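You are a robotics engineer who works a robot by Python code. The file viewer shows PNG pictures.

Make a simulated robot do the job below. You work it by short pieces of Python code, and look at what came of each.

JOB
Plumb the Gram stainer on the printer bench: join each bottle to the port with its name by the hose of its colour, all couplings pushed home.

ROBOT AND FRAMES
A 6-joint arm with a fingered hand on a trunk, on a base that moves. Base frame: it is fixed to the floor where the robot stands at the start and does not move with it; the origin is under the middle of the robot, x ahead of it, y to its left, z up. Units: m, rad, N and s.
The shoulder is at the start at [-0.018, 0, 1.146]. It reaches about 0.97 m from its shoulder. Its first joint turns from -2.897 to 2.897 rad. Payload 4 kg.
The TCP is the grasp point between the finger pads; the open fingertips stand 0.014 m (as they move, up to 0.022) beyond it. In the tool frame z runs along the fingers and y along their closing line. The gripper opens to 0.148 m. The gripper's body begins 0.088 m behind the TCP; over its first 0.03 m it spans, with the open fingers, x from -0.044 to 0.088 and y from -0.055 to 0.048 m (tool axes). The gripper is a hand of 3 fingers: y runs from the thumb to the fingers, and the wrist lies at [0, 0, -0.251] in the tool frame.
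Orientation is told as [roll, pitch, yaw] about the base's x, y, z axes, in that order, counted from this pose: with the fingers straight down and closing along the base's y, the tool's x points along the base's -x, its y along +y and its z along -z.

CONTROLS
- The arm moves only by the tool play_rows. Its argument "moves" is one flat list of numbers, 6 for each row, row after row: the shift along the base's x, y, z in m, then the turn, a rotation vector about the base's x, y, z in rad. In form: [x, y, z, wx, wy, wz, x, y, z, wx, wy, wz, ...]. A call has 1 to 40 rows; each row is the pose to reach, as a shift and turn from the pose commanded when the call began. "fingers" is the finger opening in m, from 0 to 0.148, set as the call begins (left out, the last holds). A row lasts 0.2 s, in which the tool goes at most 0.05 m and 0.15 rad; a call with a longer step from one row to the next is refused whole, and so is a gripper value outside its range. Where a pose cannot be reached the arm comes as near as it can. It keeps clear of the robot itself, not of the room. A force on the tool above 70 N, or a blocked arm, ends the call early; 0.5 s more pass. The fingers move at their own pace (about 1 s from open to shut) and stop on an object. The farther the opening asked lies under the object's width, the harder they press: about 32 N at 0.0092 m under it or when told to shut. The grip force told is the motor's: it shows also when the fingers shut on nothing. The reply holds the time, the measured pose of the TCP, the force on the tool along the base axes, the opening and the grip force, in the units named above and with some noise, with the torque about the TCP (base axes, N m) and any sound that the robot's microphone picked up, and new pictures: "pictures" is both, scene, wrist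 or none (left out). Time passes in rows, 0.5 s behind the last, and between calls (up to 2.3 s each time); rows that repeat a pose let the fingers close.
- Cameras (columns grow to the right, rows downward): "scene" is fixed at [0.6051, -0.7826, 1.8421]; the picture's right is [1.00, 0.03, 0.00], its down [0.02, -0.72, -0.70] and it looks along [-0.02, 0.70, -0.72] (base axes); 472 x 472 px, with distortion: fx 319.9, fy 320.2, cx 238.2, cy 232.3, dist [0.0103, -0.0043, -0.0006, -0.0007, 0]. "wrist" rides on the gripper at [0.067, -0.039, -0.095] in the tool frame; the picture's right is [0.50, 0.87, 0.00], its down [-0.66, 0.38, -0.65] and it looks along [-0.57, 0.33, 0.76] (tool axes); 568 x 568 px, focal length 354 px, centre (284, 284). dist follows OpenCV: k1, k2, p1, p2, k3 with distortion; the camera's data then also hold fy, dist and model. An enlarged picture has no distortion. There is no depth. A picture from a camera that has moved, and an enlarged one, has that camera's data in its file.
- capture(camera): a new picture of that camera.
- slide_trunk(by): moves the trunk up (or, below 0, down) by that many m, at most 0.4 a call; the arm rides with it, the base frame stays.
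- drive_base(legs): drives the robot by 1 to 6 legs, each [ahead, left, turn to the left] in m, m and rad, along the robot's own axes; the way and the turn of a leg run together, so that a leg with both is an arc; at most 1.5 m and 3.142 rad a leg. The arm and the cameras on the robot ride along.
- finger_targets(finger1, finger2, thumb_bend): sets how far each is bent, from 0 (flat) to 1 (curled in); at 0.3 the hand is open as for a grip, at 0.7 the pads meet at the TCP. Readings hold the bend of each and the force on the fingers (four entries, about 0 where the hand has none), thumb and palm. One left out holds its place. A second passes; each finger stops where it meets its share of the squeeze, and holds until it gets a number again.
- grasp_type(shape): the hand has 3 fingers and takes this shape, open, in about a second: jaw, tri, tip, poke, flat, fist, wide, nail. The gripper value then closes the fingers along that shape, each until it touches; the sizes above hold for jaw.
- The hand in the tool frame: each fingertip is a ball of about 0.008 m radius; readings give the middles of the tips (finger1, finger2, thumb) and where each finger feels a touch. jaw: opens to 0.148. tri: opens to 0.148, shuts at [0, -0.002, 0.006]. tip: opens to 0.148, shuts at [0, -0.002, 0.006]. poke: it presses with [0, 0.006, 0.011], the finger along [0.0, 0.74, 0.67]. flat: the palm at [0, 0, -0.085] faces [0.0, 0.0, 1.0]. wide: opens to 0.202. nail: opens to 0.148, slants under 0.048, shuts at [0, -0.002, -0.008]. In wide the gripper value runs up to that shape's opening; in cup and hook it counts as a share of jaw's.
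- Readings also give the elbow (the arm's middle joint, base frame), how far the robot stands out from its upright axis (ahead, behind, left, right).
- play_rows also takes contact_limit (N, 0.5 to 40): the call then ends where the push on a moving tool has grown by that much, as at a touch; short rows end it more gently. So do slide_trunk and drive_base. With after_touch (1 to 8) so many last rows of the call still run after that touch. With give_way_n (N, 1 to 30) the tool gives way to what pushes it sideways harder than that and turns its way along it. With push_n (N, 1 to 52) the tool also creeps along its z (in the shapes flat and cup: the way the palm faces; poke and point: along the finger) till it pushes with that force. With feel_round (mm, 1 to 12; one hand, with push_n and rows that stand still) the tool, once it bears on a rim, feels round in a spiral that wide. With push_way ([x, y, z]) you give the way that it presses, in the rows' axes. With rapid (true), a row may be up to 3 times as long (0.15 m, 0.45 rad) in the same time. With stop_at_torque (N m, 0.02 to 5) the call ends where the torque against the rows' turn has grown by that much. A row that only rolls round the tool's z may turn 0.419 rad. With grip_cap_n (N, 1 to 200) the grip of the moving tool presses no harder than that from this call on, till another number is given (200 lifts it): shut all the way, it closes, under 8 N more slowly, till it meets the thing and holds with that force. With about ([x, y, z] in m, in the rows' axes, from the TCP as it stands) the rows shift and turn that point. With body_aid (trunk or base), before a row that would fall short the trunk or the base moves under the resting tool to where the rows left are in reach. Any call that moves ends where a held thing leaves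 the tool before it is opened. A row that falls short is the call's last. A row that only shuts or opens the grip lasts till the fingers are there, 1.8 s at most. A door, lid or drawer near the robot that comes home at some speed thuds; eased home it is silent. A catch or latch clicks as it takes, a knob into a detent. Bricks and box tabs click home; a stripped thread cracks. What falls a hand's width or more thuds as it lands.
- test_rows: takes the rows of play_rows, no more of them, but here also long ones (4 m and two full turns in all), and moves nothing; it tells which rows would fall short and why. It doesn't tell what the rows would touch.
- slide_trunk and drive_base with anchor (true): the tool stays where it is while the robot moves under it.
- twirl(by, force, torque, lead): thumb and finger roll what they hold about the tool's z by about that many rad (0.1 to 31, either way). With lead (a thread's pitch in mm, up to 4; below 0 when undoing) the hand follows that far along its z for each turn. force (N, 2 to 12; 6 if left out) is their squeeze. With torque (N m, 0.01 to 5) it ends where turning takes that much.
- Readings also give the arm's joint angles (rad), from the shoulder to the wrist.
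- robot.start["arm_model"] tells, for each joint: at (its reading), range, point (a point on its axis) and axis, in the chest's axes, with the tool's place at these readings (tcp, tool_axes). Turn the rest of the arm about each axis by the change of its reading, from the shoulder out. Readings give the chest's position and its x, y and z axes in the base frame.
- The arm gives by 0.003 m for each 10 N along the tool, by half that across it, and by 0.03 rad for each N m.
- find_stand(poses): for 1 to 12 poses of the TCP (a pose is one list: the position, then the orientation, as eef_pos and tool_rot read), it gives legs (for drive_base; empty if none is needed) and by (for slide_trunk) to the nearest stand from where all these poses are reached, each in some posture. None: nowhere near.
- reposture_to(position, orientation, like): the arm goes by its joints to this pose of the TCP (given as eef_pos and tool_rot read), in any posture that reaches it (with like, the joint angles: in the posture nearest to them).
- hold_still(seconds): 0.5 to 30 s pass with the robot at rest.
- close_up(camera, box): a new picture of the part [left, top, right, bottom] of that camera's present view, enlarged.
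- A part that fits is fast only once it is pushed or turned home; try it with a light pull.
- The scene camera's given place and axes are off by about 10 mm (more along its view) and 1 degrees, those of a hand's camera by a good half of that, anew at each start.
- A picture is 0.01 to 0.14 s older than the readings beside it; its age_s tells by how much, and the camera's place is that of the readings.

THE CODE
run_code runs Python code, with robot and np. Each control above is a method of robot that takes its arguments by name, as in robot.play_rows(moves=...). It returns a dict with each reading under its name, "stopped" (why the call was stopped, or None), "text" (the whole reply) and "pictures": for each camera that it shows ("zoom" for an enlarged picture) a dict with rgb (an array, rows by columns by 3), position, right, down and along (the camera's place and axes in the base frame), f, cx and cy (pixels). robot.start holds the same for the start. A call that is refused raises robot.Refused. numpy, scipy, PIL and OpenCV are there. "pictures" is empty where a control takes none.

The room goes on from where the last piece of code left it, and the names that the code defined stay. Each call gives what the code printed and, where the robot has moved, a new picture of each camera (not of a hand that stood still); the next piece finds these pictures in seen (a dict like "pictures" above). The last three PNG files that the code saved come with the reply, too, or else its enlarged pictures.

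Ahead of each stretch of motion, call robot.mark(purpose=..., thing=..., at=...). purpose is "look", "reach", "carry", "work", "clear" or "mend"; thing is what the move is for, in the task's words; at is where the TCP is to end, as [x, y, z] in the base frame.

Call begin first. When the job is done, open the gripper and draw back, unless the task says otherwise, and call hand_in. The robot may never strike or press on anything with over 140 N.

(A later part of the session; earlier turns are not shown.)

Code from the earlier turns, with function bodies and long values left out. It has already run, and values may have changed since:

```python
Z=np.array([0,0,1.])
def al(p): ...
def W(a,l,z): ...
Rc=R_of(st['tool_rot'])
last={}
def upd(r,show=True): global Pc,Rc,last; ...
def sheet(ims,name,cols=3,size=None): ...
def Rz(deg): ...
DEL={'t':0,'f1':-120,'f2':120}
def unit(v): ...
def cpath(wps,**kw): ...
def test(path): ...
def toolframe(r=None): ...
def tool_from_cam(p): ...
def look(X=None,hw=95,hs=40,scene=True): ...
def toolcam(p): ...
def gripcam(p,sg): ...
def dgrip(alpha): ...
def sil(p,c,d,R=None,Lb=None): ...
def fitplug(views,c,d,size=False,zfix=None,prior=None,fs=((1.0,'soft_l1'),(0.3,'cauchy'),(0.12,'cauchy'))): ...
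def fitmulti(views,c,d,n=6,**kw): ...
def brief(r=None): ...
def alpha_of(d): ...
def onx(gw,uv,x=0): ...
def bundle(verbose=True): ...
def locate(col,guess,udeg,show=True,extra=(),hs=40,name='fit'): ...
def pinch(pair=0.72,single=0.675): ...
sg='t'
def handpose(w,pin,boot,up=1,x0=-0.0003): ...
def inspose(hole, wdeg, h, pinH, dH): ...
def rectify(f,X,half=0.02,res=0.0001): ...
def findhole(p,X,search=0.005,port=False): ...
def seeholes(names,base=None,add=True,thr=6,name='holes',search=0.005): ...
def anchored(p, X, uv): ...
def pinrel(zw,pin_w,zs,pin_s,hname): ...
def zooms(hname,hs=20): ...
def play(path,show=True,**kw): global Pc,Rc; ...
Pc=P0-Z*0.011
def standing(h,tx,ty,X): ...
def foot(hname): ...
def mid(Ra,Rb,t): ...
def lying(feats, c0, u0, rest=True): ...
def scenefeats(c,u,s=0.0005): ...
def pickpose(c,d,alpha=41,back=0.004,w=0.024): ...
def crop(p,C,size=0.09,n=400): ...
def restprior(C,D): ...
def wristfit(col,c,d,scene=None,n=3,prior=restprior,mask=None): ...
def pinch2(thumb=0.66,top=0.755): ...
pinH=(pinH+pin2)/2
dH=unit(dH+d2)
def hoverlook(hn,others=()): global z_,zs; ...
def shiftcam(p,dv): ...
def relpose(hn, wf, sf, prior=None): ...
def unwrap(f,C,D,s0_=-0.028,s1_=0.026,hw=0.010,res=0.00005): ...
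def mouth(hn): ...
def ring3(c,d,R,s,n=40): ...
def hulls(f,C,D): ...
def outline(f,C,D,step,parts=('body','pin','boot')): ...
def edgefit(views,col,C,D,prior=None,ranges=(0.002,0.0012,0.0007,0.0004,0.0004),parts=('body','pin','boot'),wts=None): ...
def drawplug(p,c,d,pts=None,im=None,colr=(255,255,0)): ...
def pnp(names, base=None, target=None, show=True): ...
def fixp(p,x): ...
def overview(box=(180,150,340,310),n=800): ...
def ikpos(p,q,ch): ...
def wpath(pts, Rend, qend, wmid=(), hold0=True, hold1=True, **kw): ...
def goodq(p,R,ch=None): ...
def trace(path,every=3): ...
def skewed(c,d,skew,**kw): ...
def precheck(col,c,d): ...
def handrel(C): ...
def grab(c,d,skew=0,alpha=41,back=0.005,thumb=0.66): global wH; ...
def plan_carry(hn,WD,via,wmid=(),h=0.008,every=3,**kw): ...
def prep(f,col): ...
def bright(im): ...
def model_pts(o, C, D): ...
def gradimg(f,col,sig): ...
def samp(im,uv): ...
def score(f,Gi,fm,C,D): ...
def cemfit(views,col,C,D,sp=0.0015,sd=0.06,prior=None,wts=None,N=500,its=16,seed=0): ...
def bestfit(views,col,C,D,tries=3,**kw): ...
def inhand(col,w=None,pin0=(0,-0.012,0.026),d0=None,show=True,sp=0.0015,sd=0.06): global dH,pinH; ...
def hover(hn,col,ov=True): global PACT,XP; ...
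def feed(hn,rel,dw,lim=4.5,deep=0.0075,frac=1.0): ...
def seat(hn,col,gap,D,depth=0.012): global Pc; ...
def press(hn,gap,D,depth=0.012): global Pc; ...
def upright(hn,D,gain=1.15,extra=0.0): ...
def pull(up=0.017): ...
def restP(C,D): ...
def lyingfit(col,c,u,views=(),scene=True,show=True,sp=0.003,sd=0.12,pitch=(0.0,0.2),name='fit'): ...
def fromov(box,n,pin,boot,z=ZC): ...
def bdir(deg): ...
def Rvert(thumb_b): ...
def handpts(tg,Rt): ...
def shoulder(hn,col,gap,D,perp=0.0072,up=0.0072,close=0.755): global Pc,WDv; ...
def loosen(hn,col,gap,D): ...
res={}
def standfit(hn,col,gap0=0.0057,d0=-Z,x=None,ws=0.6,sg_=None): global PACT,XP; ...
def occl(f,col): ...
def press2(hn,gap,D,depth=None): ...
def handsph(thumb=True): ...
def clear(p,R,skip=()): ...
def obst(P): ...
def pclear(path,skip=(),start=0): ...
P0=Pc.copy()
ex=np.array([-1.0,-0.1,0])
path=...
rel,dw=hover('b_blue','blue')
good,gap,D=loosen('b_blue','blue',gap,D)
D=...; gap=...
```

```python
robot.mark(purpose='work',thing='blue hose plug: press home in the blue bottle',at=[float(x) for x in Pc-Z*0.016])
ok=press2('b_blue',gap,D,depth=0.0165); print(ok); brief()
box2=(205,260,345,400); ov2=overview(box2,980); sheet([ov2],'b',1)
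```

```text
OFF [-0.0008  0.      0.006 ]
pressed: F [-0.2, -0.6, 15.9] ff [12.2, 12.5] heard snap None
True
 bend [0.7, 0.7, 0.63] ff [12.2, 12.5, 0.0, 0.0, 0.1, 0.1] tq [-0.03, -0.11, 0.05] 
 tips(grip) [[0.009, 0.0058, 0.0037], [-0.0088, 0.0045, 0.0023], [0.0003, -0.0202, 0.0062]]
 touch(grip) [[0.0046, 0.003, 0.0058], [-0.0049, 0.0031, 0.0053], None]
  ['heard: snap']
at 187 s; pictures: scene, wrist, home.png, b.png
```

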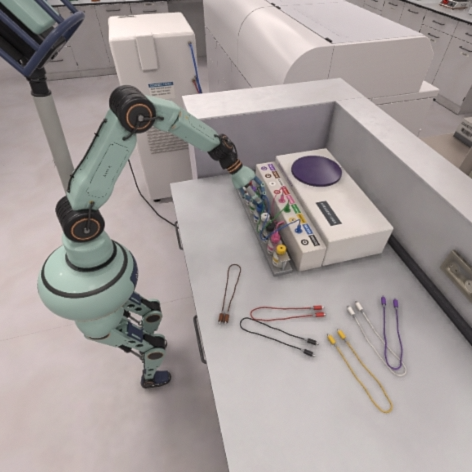

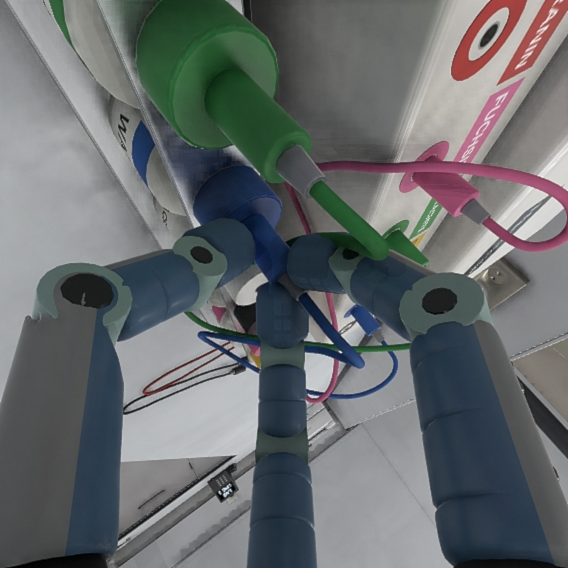

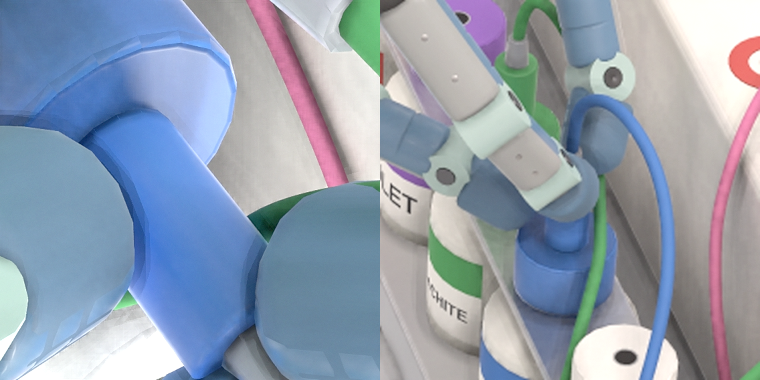

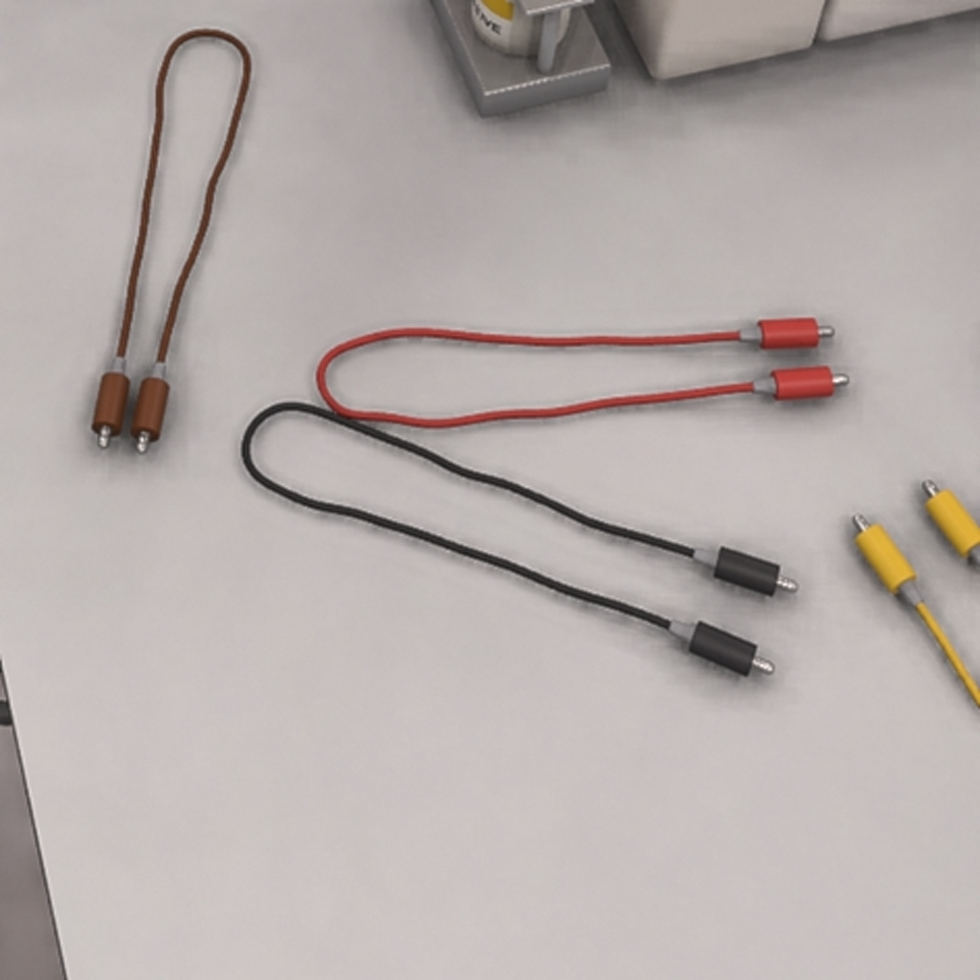

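```python
robot.mark(purpose='work',thing='blue hose plug: light pull',at=[float(x) for x in Pc+Z*0.015])
pull(0.016)
OTHER=[]
for n,col,pin,boot in [('r1','red',(834,330),(740,334)),('r2','red',(848,379),(753,386))]:
    c0,u=fromov(box2,980,pin,boot); res[n]=lyingfit(col,c0,u,show=False,pitch=(0,0.02))
c,d=res['r1']; e=res['r2'][0]-c; print('other plug: ahead %.1f, right %.1f mm'%(e@d*1000,-e@np.cross(Z,d)*1000))
tg,Rt=skewed(c,d,0,alpha=41,back=0.0055); u=unit([d[0],d[1],0]); hv=tg+Z*0.018-u*0.018
qe=goodq(hv,Rt)
def leave(): return [Pc+Z*0.022+WDv*0.024,Pc+Z*0.07+WDv*0.045]
path=wpath(leave()+[W(0.60,-0.12,1.14),W(0.66,-0.42,1.09),hv+Z*0.05,hv],Rt,qe,wmid=[(0.0,0.7,1.4),(1.0,0.55,1.2)])
trace(path,3); test(path); pclear(path,start=2)
zc,za=mouth('b_blue'); sheet([bright(zc['rgb']),bright(za['rgb'])],'home',2,380)
```

```text
pull: F [2.9, -0.8, 0.0] ff [4.1, 4.0] None
red c [ 0.8419 -0.2083  0.9064] al [ 0.7426 -0.448   0.9064] yaw 4.9 pitch 0.6 scores [55.5, 55.5, 55.5] spread 0.0
red c [ 0.8448 -0.2343  0.9064] al [ 0.7377 -0.4737  0.9064] yaw 7.0 pitch 0.6 scores [54.4, 54.4, 54.4] spread 0.0
other plug: ahead 0.6, right 26.1 mm
0 [ 0.667 -0.009  1.056] wr [0.54 0.09 1.25] [-0.34  0.42  1.77 -1.04  0.7   1.78] 
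3 [0.646 0.003 1.099] wr [0.54 0.05 1.32] [-0.28  0.3   1.73 -0.54  0.7   1.6 ] 
6 [ 0.631 -0.027  1.119] wr [ 0.54 -0.02  1.35] [-0.12  0.22  1.75 -0.11  0.69  1.45] 
9 [ 0.615 -0.086  1.13 ] wr [ 0.51 -0.12  1.36] [0.08 0.15 1.83 0.26 0.66 1.35] 
12 [ 0.614 -0.165  1.129] wr [ 0.49 -0.2   1.34] [0.3  0.16 1.88 0.59 0.61 1.28] 
15 [ 0.63  -0.27   1.115] wr [ 0.48 -0.29  1.31] [0.49 0.25 1.84 0.89 0.56 1.22] 
18 [ 0.657 -0.378  1.087] wr [ 0.48 -0.37  1.26] [0.63 0.43 1.73 1.23 0.49 1.15] 
21 [ 0.7   -0.435  1.021] wr [ 0.51 -0.4   1.18] [0.63 0.65 1.61 1.7  0.39 1.06] 
24 [ 0.72  -0.443  0.938] wr [ 0.54 -0.4   1.1 ] [0.59 0.83 1.51 1.89 0.34 1.02] 
25 rows: every row is in reach
least room [((42, 'b_green', [0.0, -0.02, 0.01]), 2), ((51, 'b_green', [0.0, -0.02, 0.01]), 3), ((62, 'b_green', [0.0, -0.02, 0.01]), 4)]
at 188 s; pictures: scene, wrist, home.png
```

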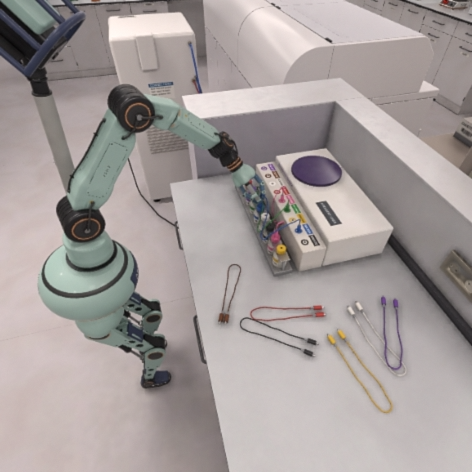

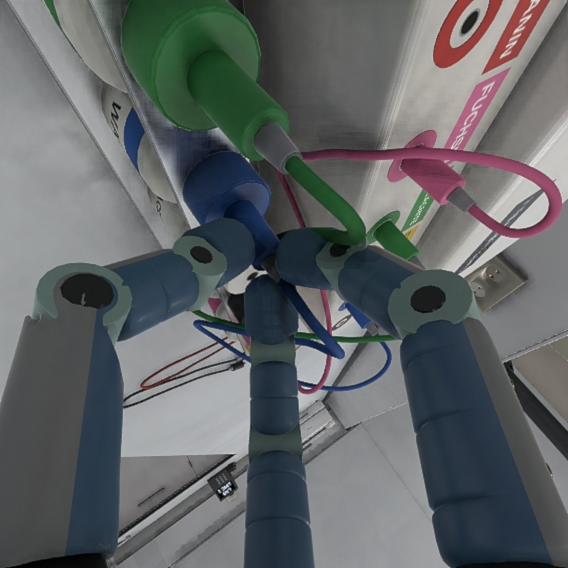

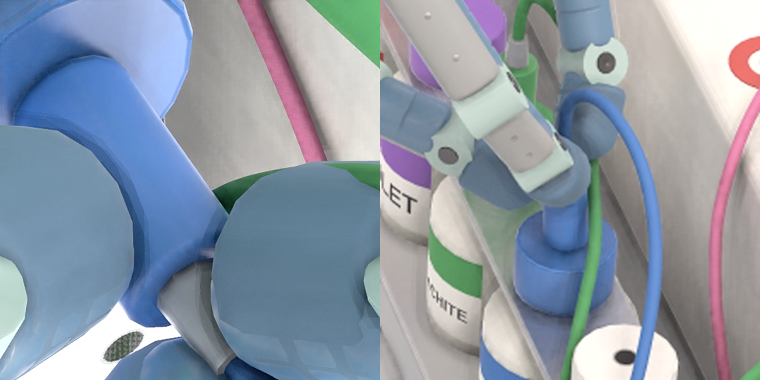

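```python
robot.mark(purpose='reach',thing='red hose plug',at=[float(x) for x in tg])
r=play(path,fingers=0.024)
c2,d2=precheck('red',c,d)
sheet([overview((215,170,315,270),800)],'a',1)
```

```text
t 194.4 stop None pos [ 0.8173 -0.2115  0.9359] al [ 0.7182 -0.4437  0.9359] rpy [-0.849, 0.003, 1.655] F [-0.4, -0.9, -0.2] w 0.0243 gf 0.0
red c [ 0.8421 -0.2096  0.907 ] al [ 0.7424 -0.4492  0.907 ] yaw 4.0 pitch -1.0 scores [82.7, 82.7, 82.7] spread 0.0
at 194 s; pictures: scene, wrist, fit.png, a.png
```

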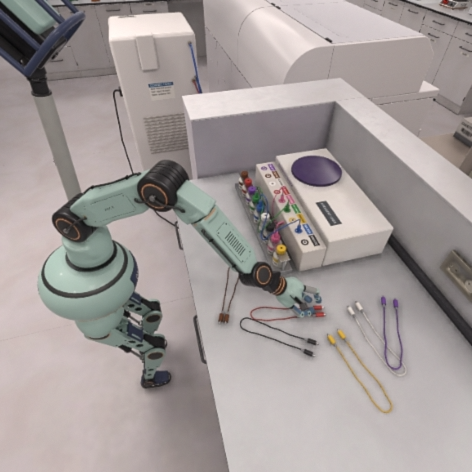

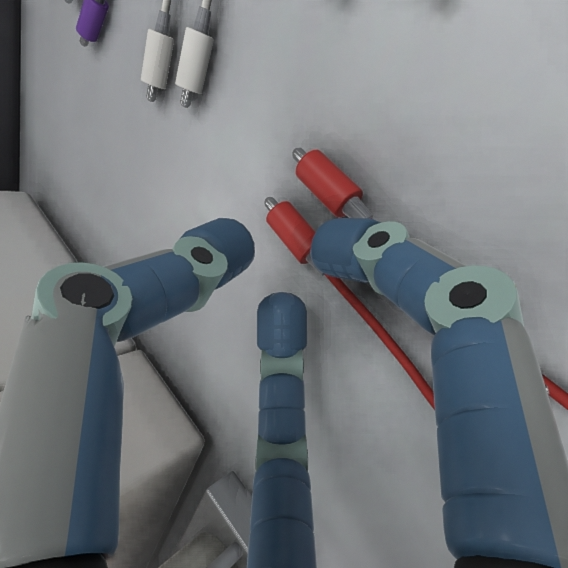

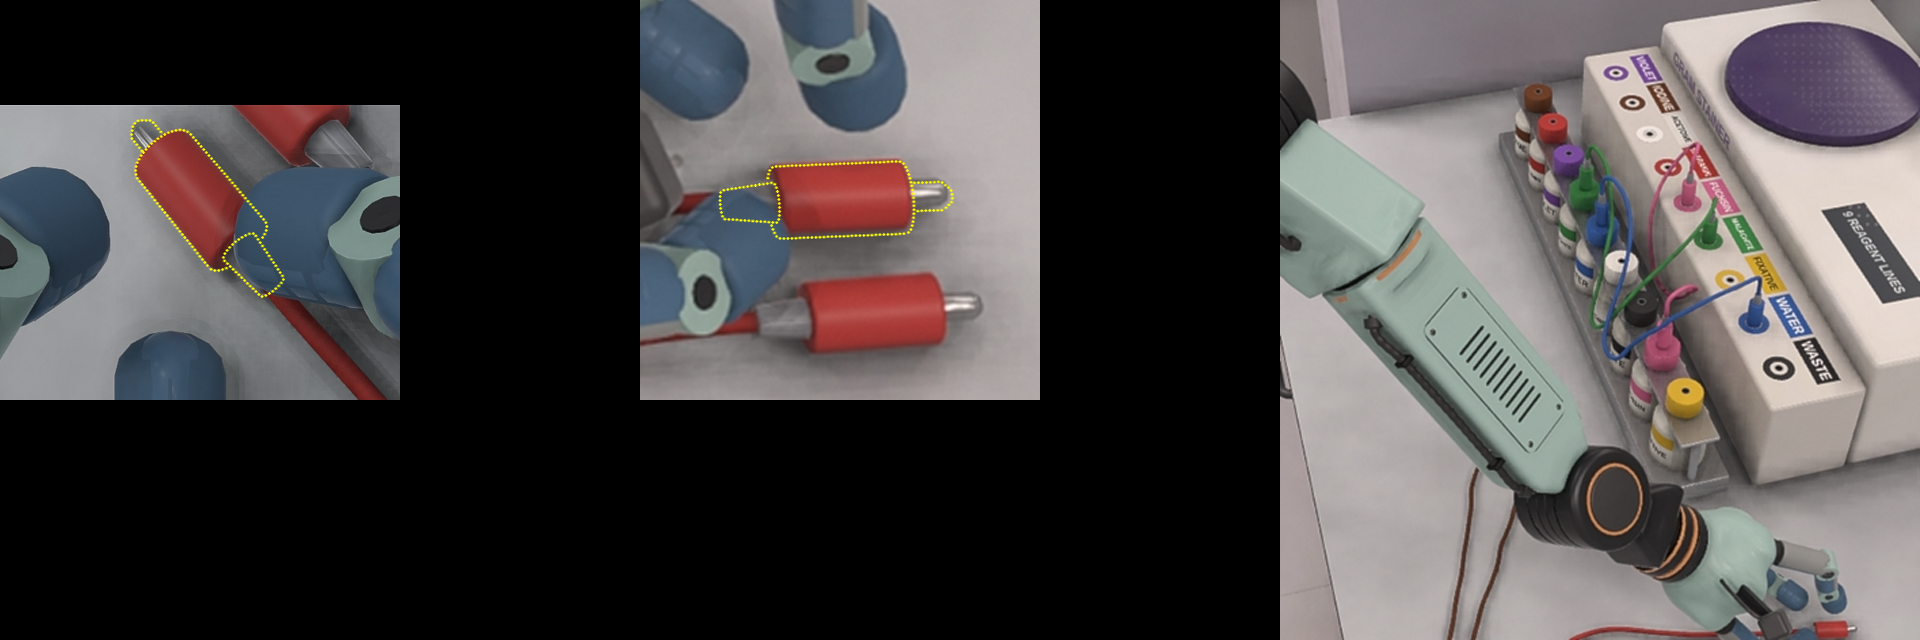

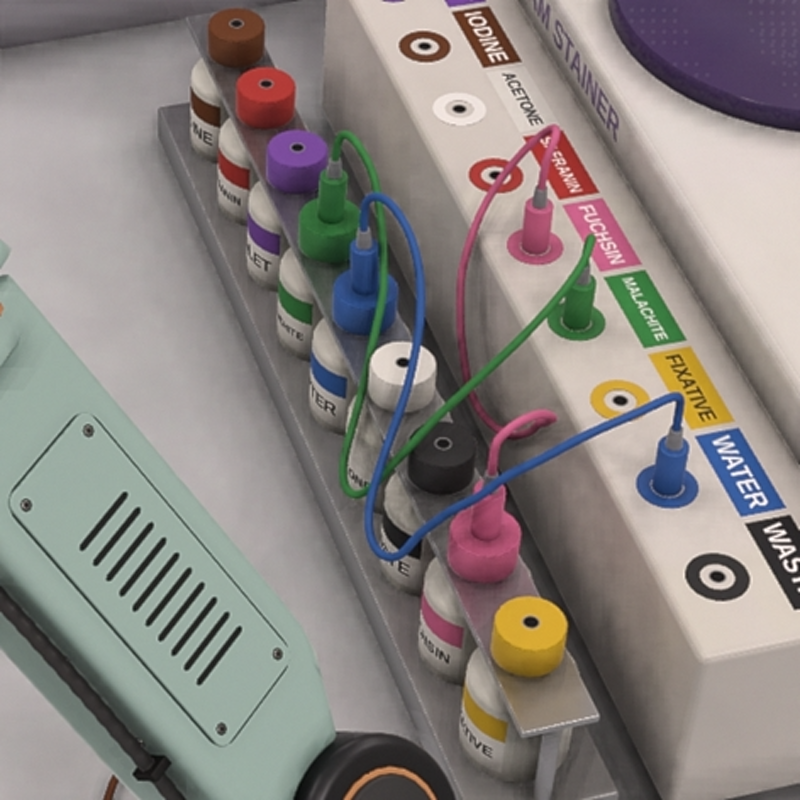

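```python
def slidein(c,d,skew=0,alpha=41,back=0.0055,side=0.0):
    tg,Rt=skewed(handrel(c),d,skew,alpha=alpha,back=back); u=unit([d[0],d[1],0]); sv=np.cross(Z,u)*side
    tg[2]+=Pc[2]-0.0008-0.5*(last['eef_pos'][2]+tool_from_cam(robot.capture(camera='wrist')['pictures']['wrist'])[0][2]+0.0005)
    bk=max(0,(tg-Pc)@u); print('way',np.round((tg-Pc)*1000,1))
    path=cpath([(tg-u*bk+Z*0.010+sv,Rt),(tg-u*bk+Z*0.001+sv,Rt),(tg-u*bk*0.6+Z*0.0012+sv,Rt),(tg-u*0.003+Z*0.0012+sv*0.5,Rt),(tg,Rt)],vmax=0.006)
    r=play(path,contact_limit=4); print(' ff',r['finger forces'],'left',np.round((tg-Pc)*1000,1))
    w_=robot.close_up(camera='wrist',box=[194,170,394,370])['pictures']['zoom']
    return w_,tg
c,d=c2,d2
w_,tgg=slidein(c,d,side=0.001)
c3,d3=precheck('red',c,d); print('moved',np.round((c3-c)*1000,1))
```

```text
cmd-cam [0.6 0.9 1.7] cmd-eef [1.2 1.1 2.3]
way [ 18.6   1.3 -17. ]
t 196.4 stop None pos [ 0.8366 -0.2092  0.9216] al [ 0.7373 -0.4472  0.9216] rpy [-0.856, 0.005, 1.636] F [-1.6, 0.8, 1.9] w 0.0238 gf 0.1
 ff [0.0, 0.3, 0.0, 0.0, 0.0, 0.0] left [0. 0. 0.]
red c [ 0.8477 -0.2092  0.906 ] al [ 0.748  -0.4505  0.906 ] yaw -2.4 pitch -0.7 scores [79.3, 79.3, 79.3] spread 0.0
moved [ 5.7  0.4 -0.9]
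at 197 s; pictures: scene, wrist, fit.png
```

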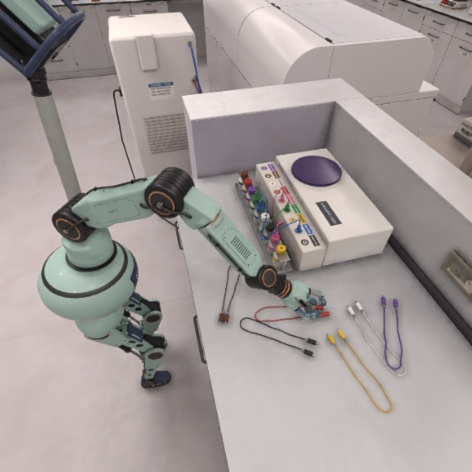

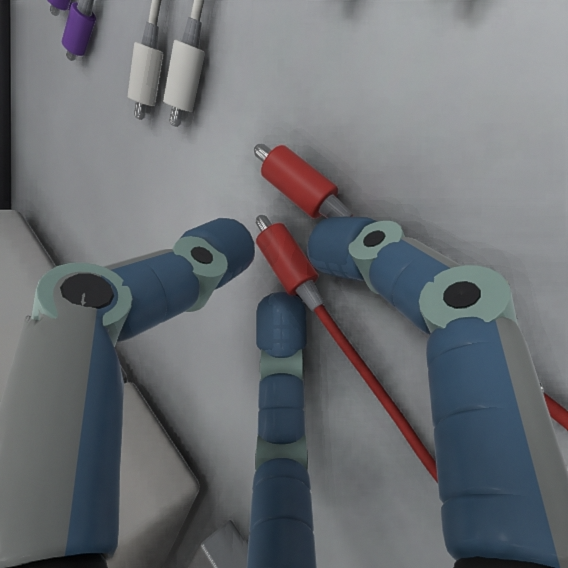

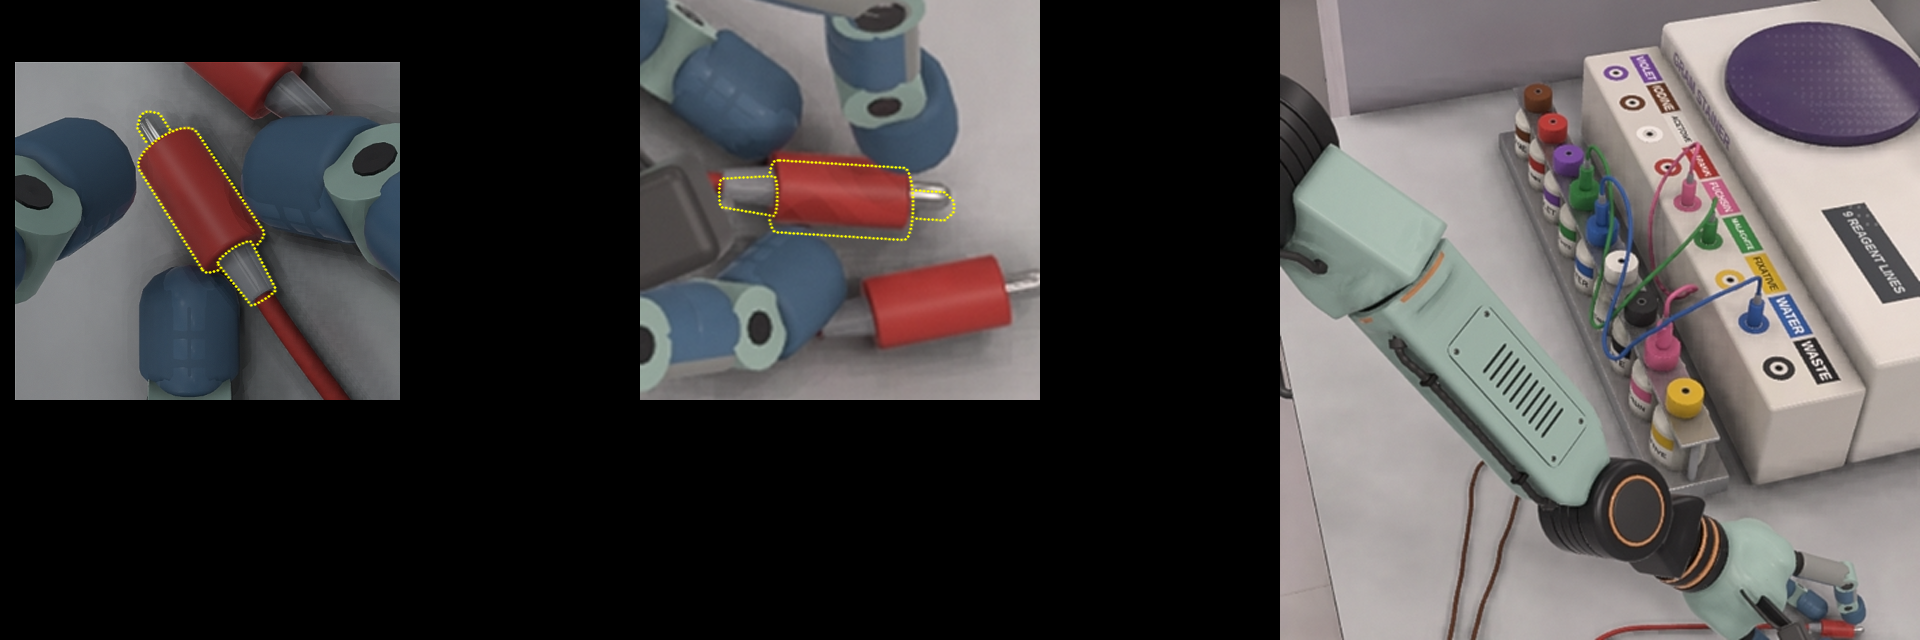

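```python
u=unit([d3[0],d3[1],0])
r=play([(Pc+u*0.004-Z*0.0005,Rc),(Pc+u*0.0072-Z*0.001,Rc)],contact_limit=4); print(r['finger forces'])
c4,d4=precheck('red',c3,d3)
Pt,Rt_=tool_from_cam(robot.capture(camera='wrist')['pictures']['wrist'])
tgi,_=pickpose(c4,d4,alpha=41,back=0.0055); print('ideal - actual',np.round((tgi-Pt)*1000,1))
```

```text
t 197.4 stop None pos [ 0.8426 -0.2107  0.9203] al [ 0.7426 -0.4504  0.9203] rpy [-0.855, 0.005, 1.637] F [-2.0, -0.1, 3.8] w 0.0244 gf 0.0
[0.1, 1.1, 0.0, 0.0, 0.0, 0.0]
red c [ 0.8492 -0.2071  0.9065] al [ 0.75   -0.4489  0.9065] yaw -3.0 pitch -0.6 scores [106.5, 106.5, 106.5] spread 0.0
ideal - actual [1.2 2.7 0.7]
at 197 s; pictures: scene, wrist, fit.png
```

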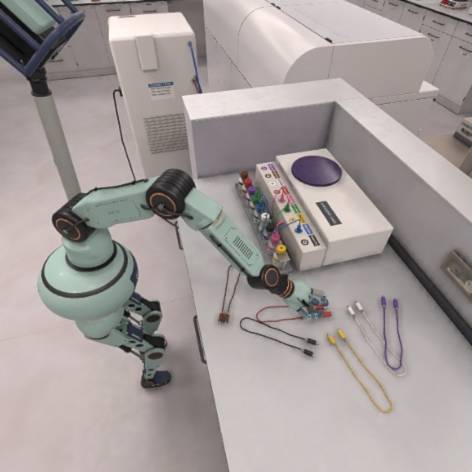

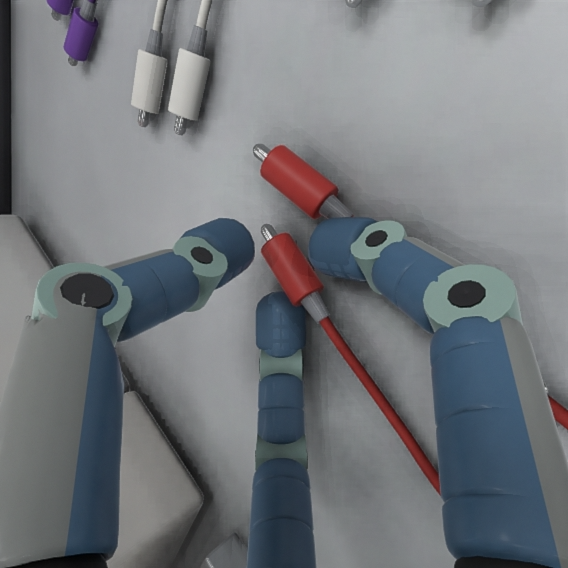

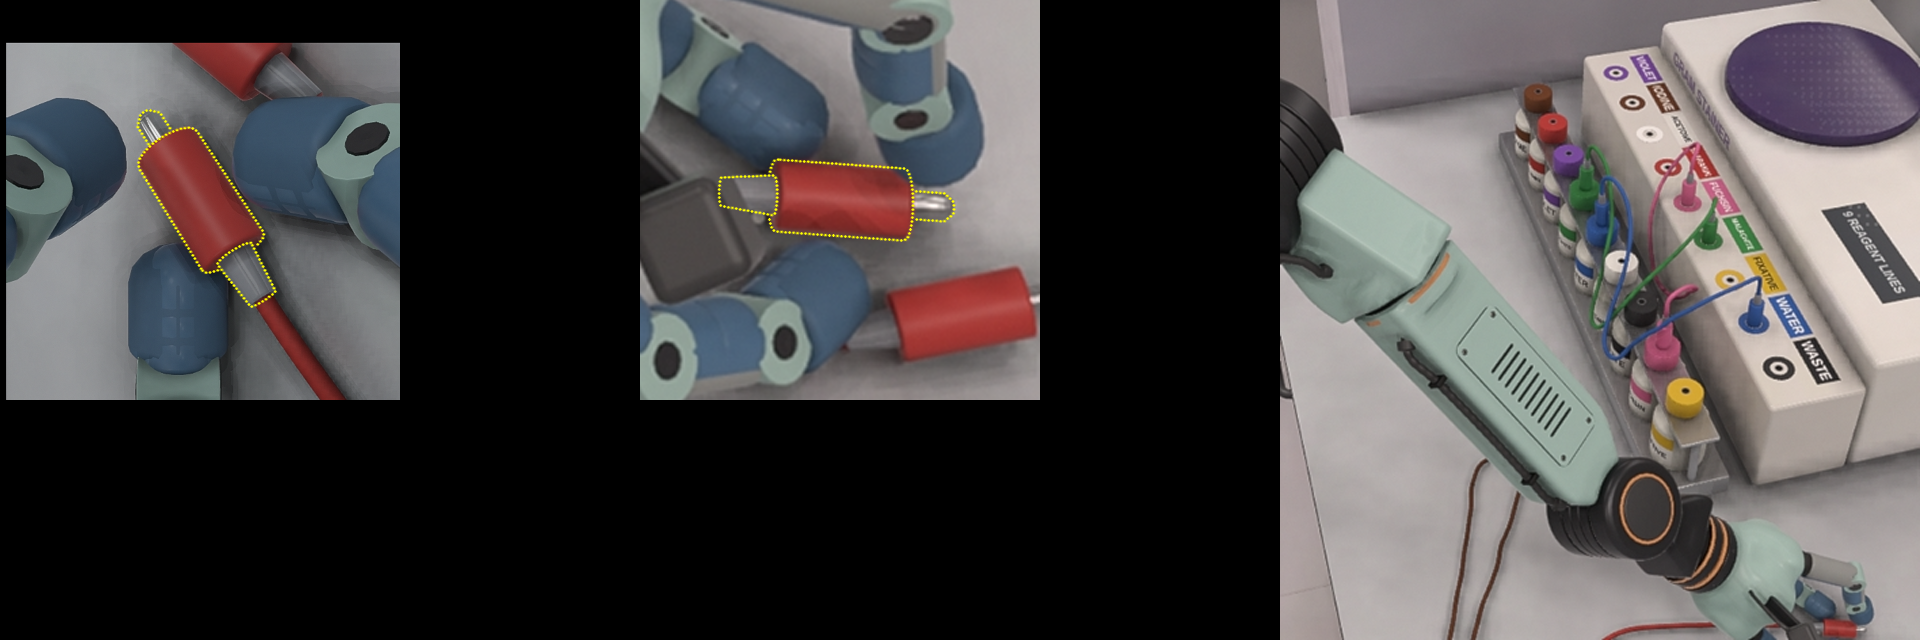

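```python
ok=pinch2(0.67); print(ok)
wH=robot.close_up(camera='wrist',box=[194,190,394,390])['pictures']['zoom']
im=inhand('red',w=wH,show=False); sheet([wH['rgb'],im],'hand',2,420)
def tow(path,free,Lh=0.43):
    # where the free plug's boot is dragged
    f=np.array(free[:2]); out=[]
    for p,R in path:
        G=R@Rz(-DEL[sg]); dd=G@dH; b=p+G@pinH-dd*0.043; v=np.r_[f,0.907]-b
        Le=Lh-0.03*(1+unit(v)@dd); hh=np.sqrt(max(0,Le**2-v[2]**2)); dist=np.linalg.norm(v[:2])
        if dist>hh: f=b[:2]+v[:2]/dist*hh
        out.append(np.r_[f,0.907])
    return out
if ok:
    tg,Rt,path=plan_carry('b_red',-34,[W(0.66,-0.42,1.14),W(0.53,-0.30,1.27),W(0.44,-0.03,1.28),W(0.44,0.16,1.24),W(0.64,0.17,1.13)],wmid=[(1.0,0.55,1.2),(0.0,0.7,1.5)],every=3)
    test(path); pclear(path,start=1); print([np.round(al(x)[:2],2).tolist() for x in tow(path,(0.85,-0.236))[::3]])
```

```text
step 1 [4.2, 4.8] [0.0105, -0.016]
t 199.5 stop None pos [ 0.8433 -0.2096  0.9186] al [ 0.7436 -0.4496  0.9186] rpy [-0.855, 0.004, 1.637] F [1.1, 0.0, 0.6] w 0.005 gf 5.3
 bend [0.67, 0.67, 0.67] ff [5.3, 5.4, 0.1, 0.1, 0.0, 0.0] tq [-0.02, 0.0, 0.02] 
 tips(grip) [[0.0126, 0.0026, 0.0076], [-0.0131, 0.005, 0.0067], [0.0, -0.0129, 0.0062]]
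 touch(grip) [[0.006, 0.0041, 0.0081], [-0.0082, 0.0053, 0.0068], None]
  ['mean force: [0.16, -0.04, 0.9]']
True
in hand: pin [-0.0023 -0.0128  0.0288] d [-0.0523 -0.6794  0.7319] alpha 42.9 scores [44.6, 44.6, 44.6] spread 0.0
goal [-0.63  0.6   1.54 -1.06  0.88  1.93]
0 [ 0.745 -0.45   0.924] wr [ 0.56 -0.41  1.09] [0.57 0.9  1.4  1.87 0.31 1.07] 
3 [ 0.723 -0.442  1.017] wr [ 0.53 -0.4   1.17] [0.6  0.69 1.55 1.81 0.33 1.07] 
6 [ 0.667 -0.417  1.119] wr [ 0.47 -0.37  1.27] [0.64 0.41 1.76 1.61 0.39 1.1 ] 
9 [ 0.599 -0.363  1.201] wr [ 0.4  -0.33  1.35] [0.67 0.11 1.94 1.33 0.46 1.15] 
12 [ 0.534 -0.279  1.256] wr [ 0.34 -0.26  1.41] [ 0.63 -0.19  2.11  1.05  0.53  1.2 ] 
15 [ 0.487 -0.171  1.275] wr [ 0.3  -0.18  1.44] [ 0.45 -0.43  2.23  0.79  0.58  1.27] 
18 [ 0.455 -0.059  1.275] wr [ 0.28 -0.11  1.45] [ 0.15 -0.54  2.27  0.55  0.62  1.34] 
21 [0.441 0.039 1.265] wr [ 0.3  -0.04  1.46] [-0.2  -0.49  2.21  0.29  0.66  1.42] 
24 [0.458 0.129 1.237] wr [0.35 0.06 1.45] [-0.51 -0.26  2.05 -0.03  0.71  1.53] 
27 [0.551 0.165 1.179] wr [0.44 0.16 1.4 ] [-0.6   0.1   1.79 -0.41  0.77  1.67] 
30 [0.649 0.165 1.116] wr [0.51 0.22 1.32] [-0.62  0.42  1.57 -0.83  0.84  1.84] 
33 [0.671 0.157 1.043] wr [0.52 0.24 1.23] [-0.63  0.6   1.54 -1.06  0.88  1.93] 
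34 rows: every row is in reach
least room [((14, 'b_red_cap', [0.0, -0.02, 0.01]), 33), ((27, 'b_red_cap', [0.0, -0.02, 0.01]), 32), ((62, 'b_red_cap', [0.0, -0.02, 0.01]), 31)]
[[0.74, -0.48], [0.74, -0.48], [0.74, -0.48], [0.74, -0.48], [0.67, -0.41], [0.58, -0.31], [0.52, -0.22], [0.5, -0.15], [0.49, -0.1], [0.49, -0.1], [0.49, -0.1], [0.49, -0.1]]
at 200 s; pictures: scene, wrist, hand.png
```

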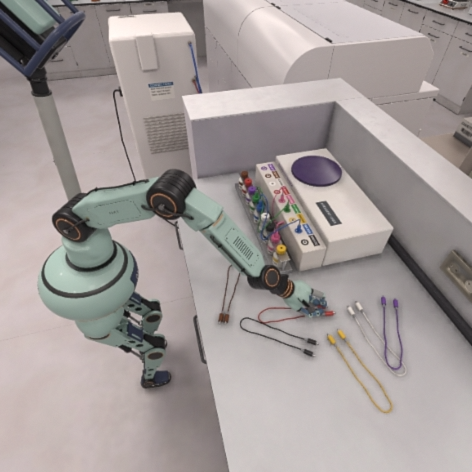

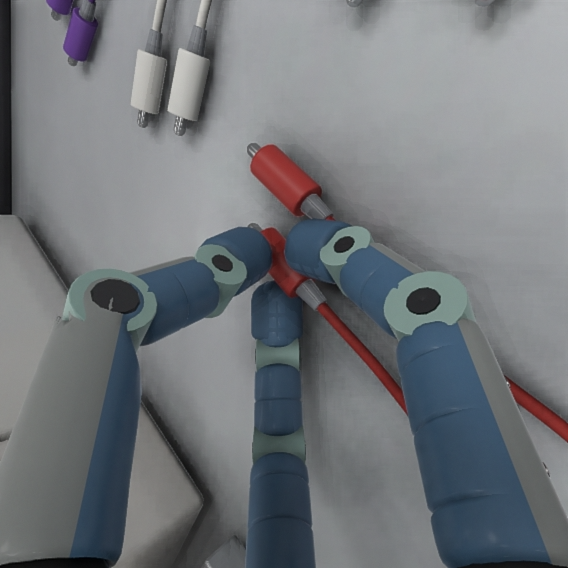

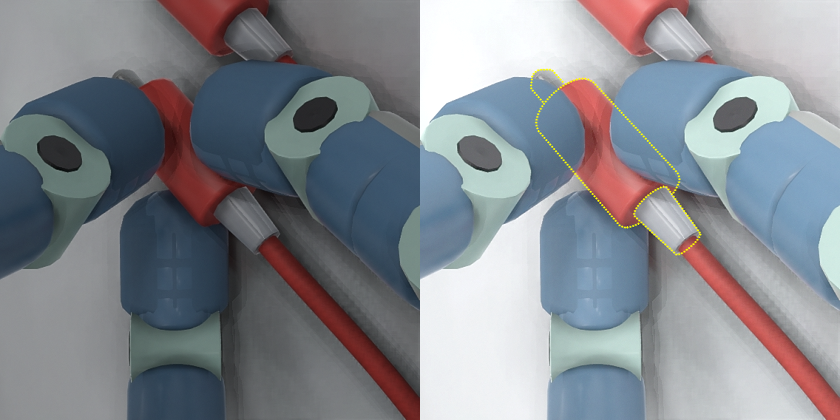

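```python
tg,Rt,path=plan_carry('b_red',-34,[W(0.67,-0.42,1.14),W(0.58,-0.28,1.27),W(0.53,-0.06,1.28),W(0.40,0.15,1.27),W(0.64,0.17,1.13)],wmid=[(1.0,0.55,1.2),(0.0,0.7,1.5)],every=0)
t=test(path); pclear(path,start=1); print([np.round(al(x)[:2],2).tolist() for x in tow(path,(0.85,-0.236))[10::2]])
robot.mark(purpose='carry',thing='red hose plug to the red bottle',at=[float(x) for x in tg])
r=play(path); brief()
OTHER=['green','blue']
rel,dw=hover('b_red','red')
```

```text
goal [-0.63  0.6   1.54 -1.06  0.88  1.93]
34 rows: every row is in reach
least room [((14, 'b_red_cap', [0.0, -0.02, 0.01]), 33), ((27, 'b_red_cap', [0.0, -0.02, 0.01]), 32), ((61, 'b_red_cap', [0.0, -0.02, 0.01]), 31)]
[[0.74, -0.48], [0.7, -0.42], [0.64, -0.34], [0.6, -0.27], [0.57, -0.2], [0.54, -0.12], [0.51, -0.07], [0.51, -0.06], [0.51, -0.06], [0.51, -0.06], [0.51, -0.06], [0.51, -0.06]]
t 206.7 stop None pos [0.5932 0.348  1.0398] al [0.6696 0.157  1.0398] rpy [0.749, 0.053, -1.859] F [-0.6, -0.6, 0.2] w 0.006 gf 5.4
 bend [0.67, 0.66, 0.67] ff [5.2, 5.1, 0.0, 0.0, 0.1, 0.1] tq [0.04, -0.02, 0.0] 
 tips(grip) [[0.011, 0.0043, 0.0085], [-0.0136, 0.0037, 0.007], [0.0, -0.0129, 0.0062]]
 touch(grip) [[0.005, 0.0048, 0.0092], [-0.0083, 0.005, 0.0079], None]
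in hand: pin [-0.0013 -0.0145  0.028 ] d [ 0.0192 -0.7538  0.6568] alpha 48.9 scores [45.9, 45.9, 45.9] spread 0.1
pnp [('b_brown', 12, [-0.4, 1.0]), ('p_violet', 22, [-1.3, 1.0]), ('b_red', 10, [-0.2, 1.2]), ('p_brown', 20, [-1.4, 1.0])] shift [-0.2 -0.6  0.6] res 0.9
pin-hole mm [-3.3  1.2  5.9] lean [ 4.7 -5.7] actual-cmd [-1.9 -0.3 -4.2]
at 207 s; pictures: scene, wrist, fit.png
```

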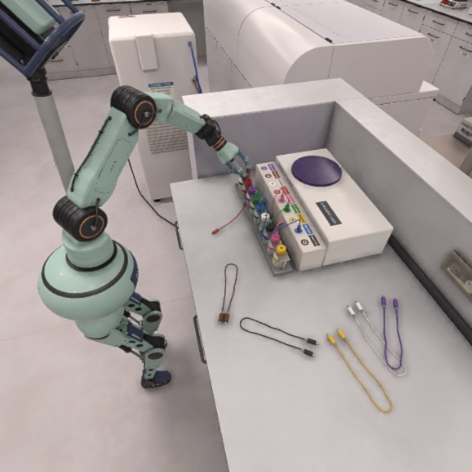

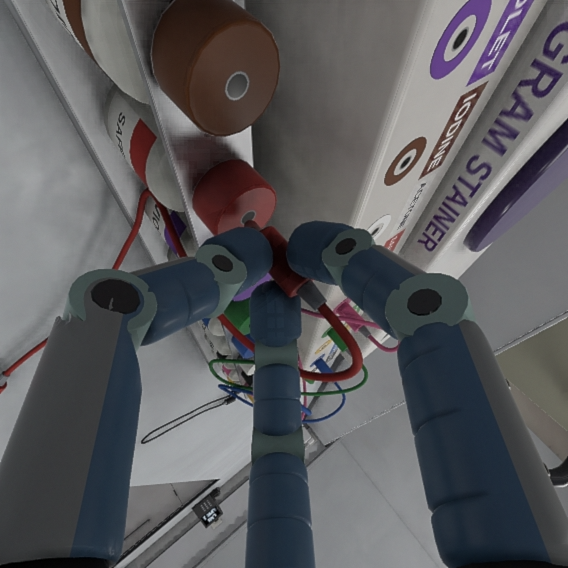

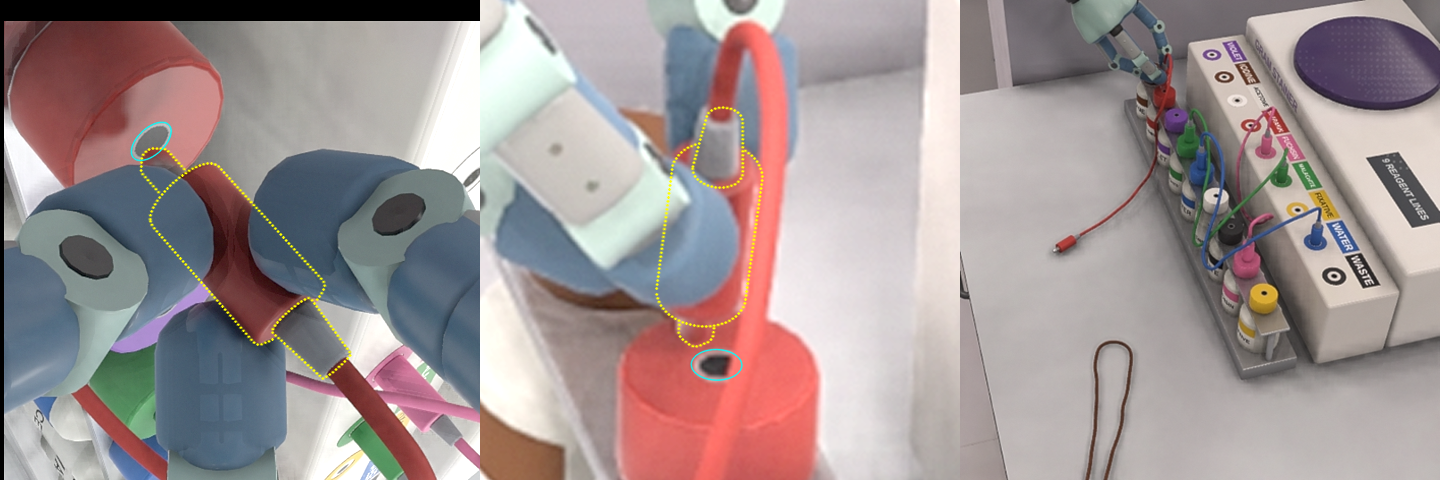

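```python
robot.mark(purpose='work',thing='red hose plug into the red bottle',at=[float(x) for x in Pc-rel-Z*0.002])
base=feed('b_red',rel,dw,frac=0.65,lim=4.0)
gap,D=standfit('b_red','red'); brief()
```

```text
fed: ball centre 5.5 mm below the mouth F [-0.4, -1.2, 2.6] ff [5.0, 5.4, 0.0, 0.1, 0.1, 0.0] stop False None
pnp [('b_brown', 13, [-1.1, 1.5]), ('p_violet', 17, [-3.0, 1.1]), ('b_violet', 9, [-1.4, 2.0])] shift [ 0.5 -0.8  0.7] res 0.9
gap 6.6 mm lean deg (x,y) [ 2.  -2.2] axis off [-0.2  0.1  0. ] scores [53.1, 53.0] actual-cmd [-1.2 -0.6 -0.3]
 bend [0.67, 0.67, 0.67] ff [5.0, 5.4, 0.0, 0.1, 0.1, 0.0] tq [-0.06, 0.0, 0.0] 
 tips(grip) [[0.0111, 0.0051, 0.0078], [-0.0131, 0.0048, 0.006], [0.0, -0.0129, 0.0062]]
 touch(grip) [[0.0049, 0.0056, 0.0094], [-0.0078, 0.006, 0.007], None]
at 209 s; pictures: scene, wrist, fit.png
```

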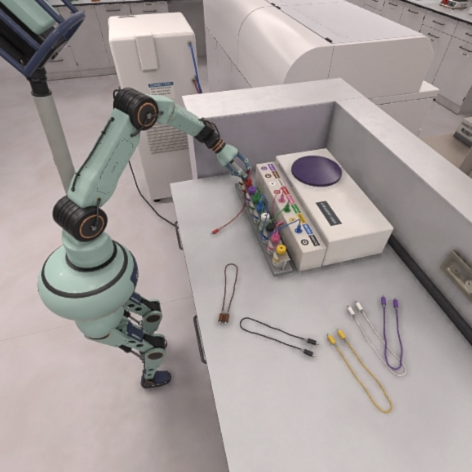

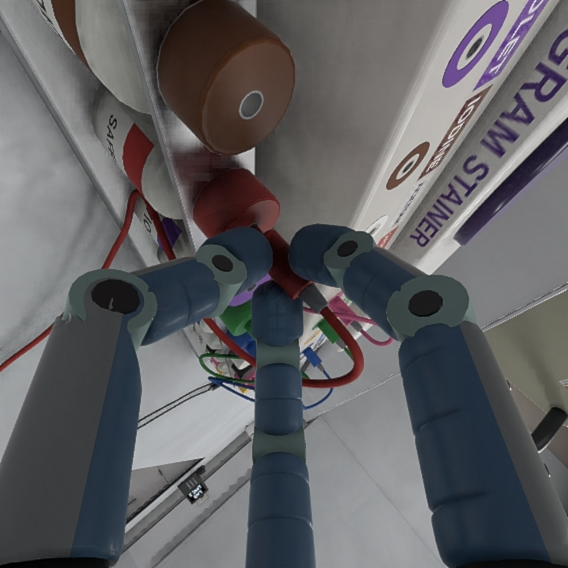

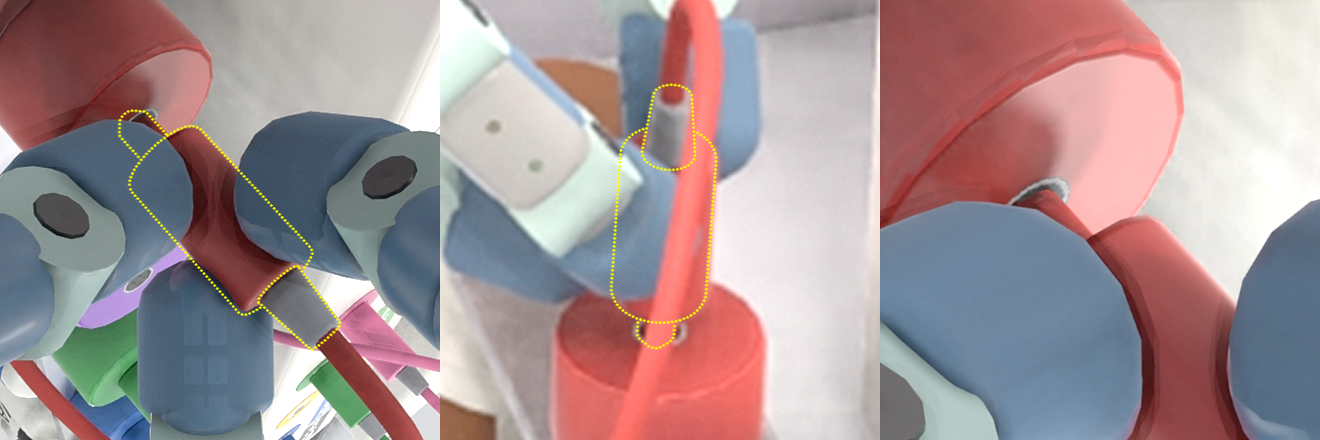

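```python
good,gap,D=loosen('b_red','red',gap,D)
if good: gap,D=shoulder('b_red','red',gap,D)
```

```text
loose: F [0.2, 0.1, 0.0] ff [0.1, 0.1]
pnp [('b_brown', 16, [-0.9, 0.9]), ('p_violet', 17, [-3.0, 0.5]), ('b_violet', 11, [-1.4, 2.6])] shift [-0.2  0.   1. ] res 1.3
gap 7.2 mm lean deg (x,y) [ 9.3 -6.6] axis off [ 0.4 -0.4 -0.1] scores [72.2, 72.2] actual-cmd [-0.9 -0.9 -1.6]
CHECK
at 210 s; pictures: scene, wrist, fit.png
```

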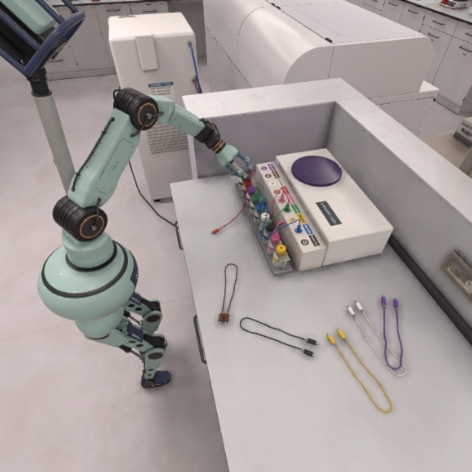

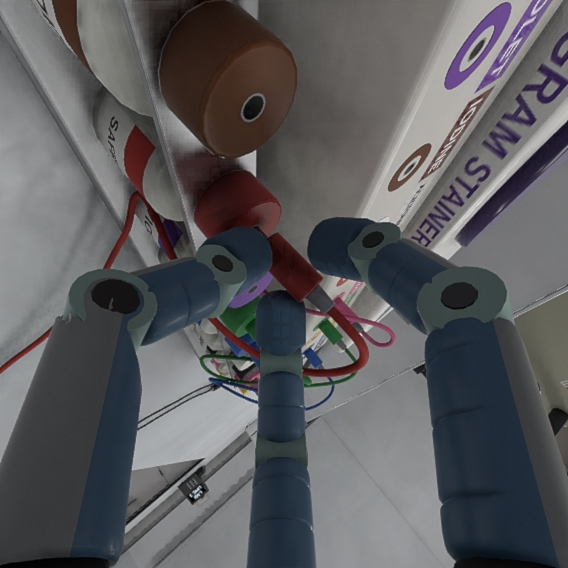

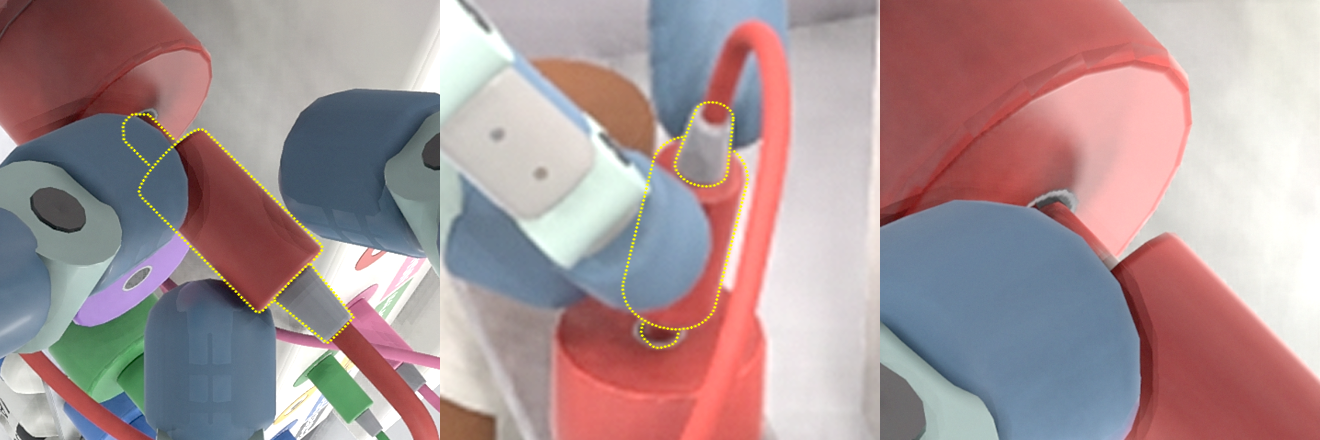

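```python
def repinch(hn,col,gap,D,D0,up=0.001,push=0.0045):
    sh=np.r_[(D0-D)[:2],0]*0.027
    r=play([(Pc+sh*0.6+Z*up*0.5,Rc),(Pc+sh+Z*up,Rc)],show=False)
    r=upd(robot.finger_targets(finger1=0.755,finger2=0.755),False); print('repinch ff',r['finger forces'][:2],[t[0] for t in r['fingertips'][:2]])
    gap,D=standfit(hn,col,gap,D)
    return gap,D
robot.mark(purpose='mend',thing='red hose plug: straighten in the red bottle',at=[float(x) for x in Pc])
gap,D=repinch('b_red','red',gap,D,unit([-np.radians(2),np.radians(2.2),-1]))
```

```text
repinch ff [0.0, 0.0] [0.0057, -0.0058]
pnp [('b_brown', 10, [-1.7, 0.7]), ('p_violet', 19, [-2.8, 0.6])] shift [ 0.8 -0.3  0.7] res 1.0
gap 6.4 mm lean deg (x,y) [ 9.6 -7.5] axis off [ 0.5 -0.1 -0.1] scores [23.1, 22.4] actual-cmd [-1.2 -0.8 -1.1]
at 212 s; pictures: scene, wrist, fit.png
```

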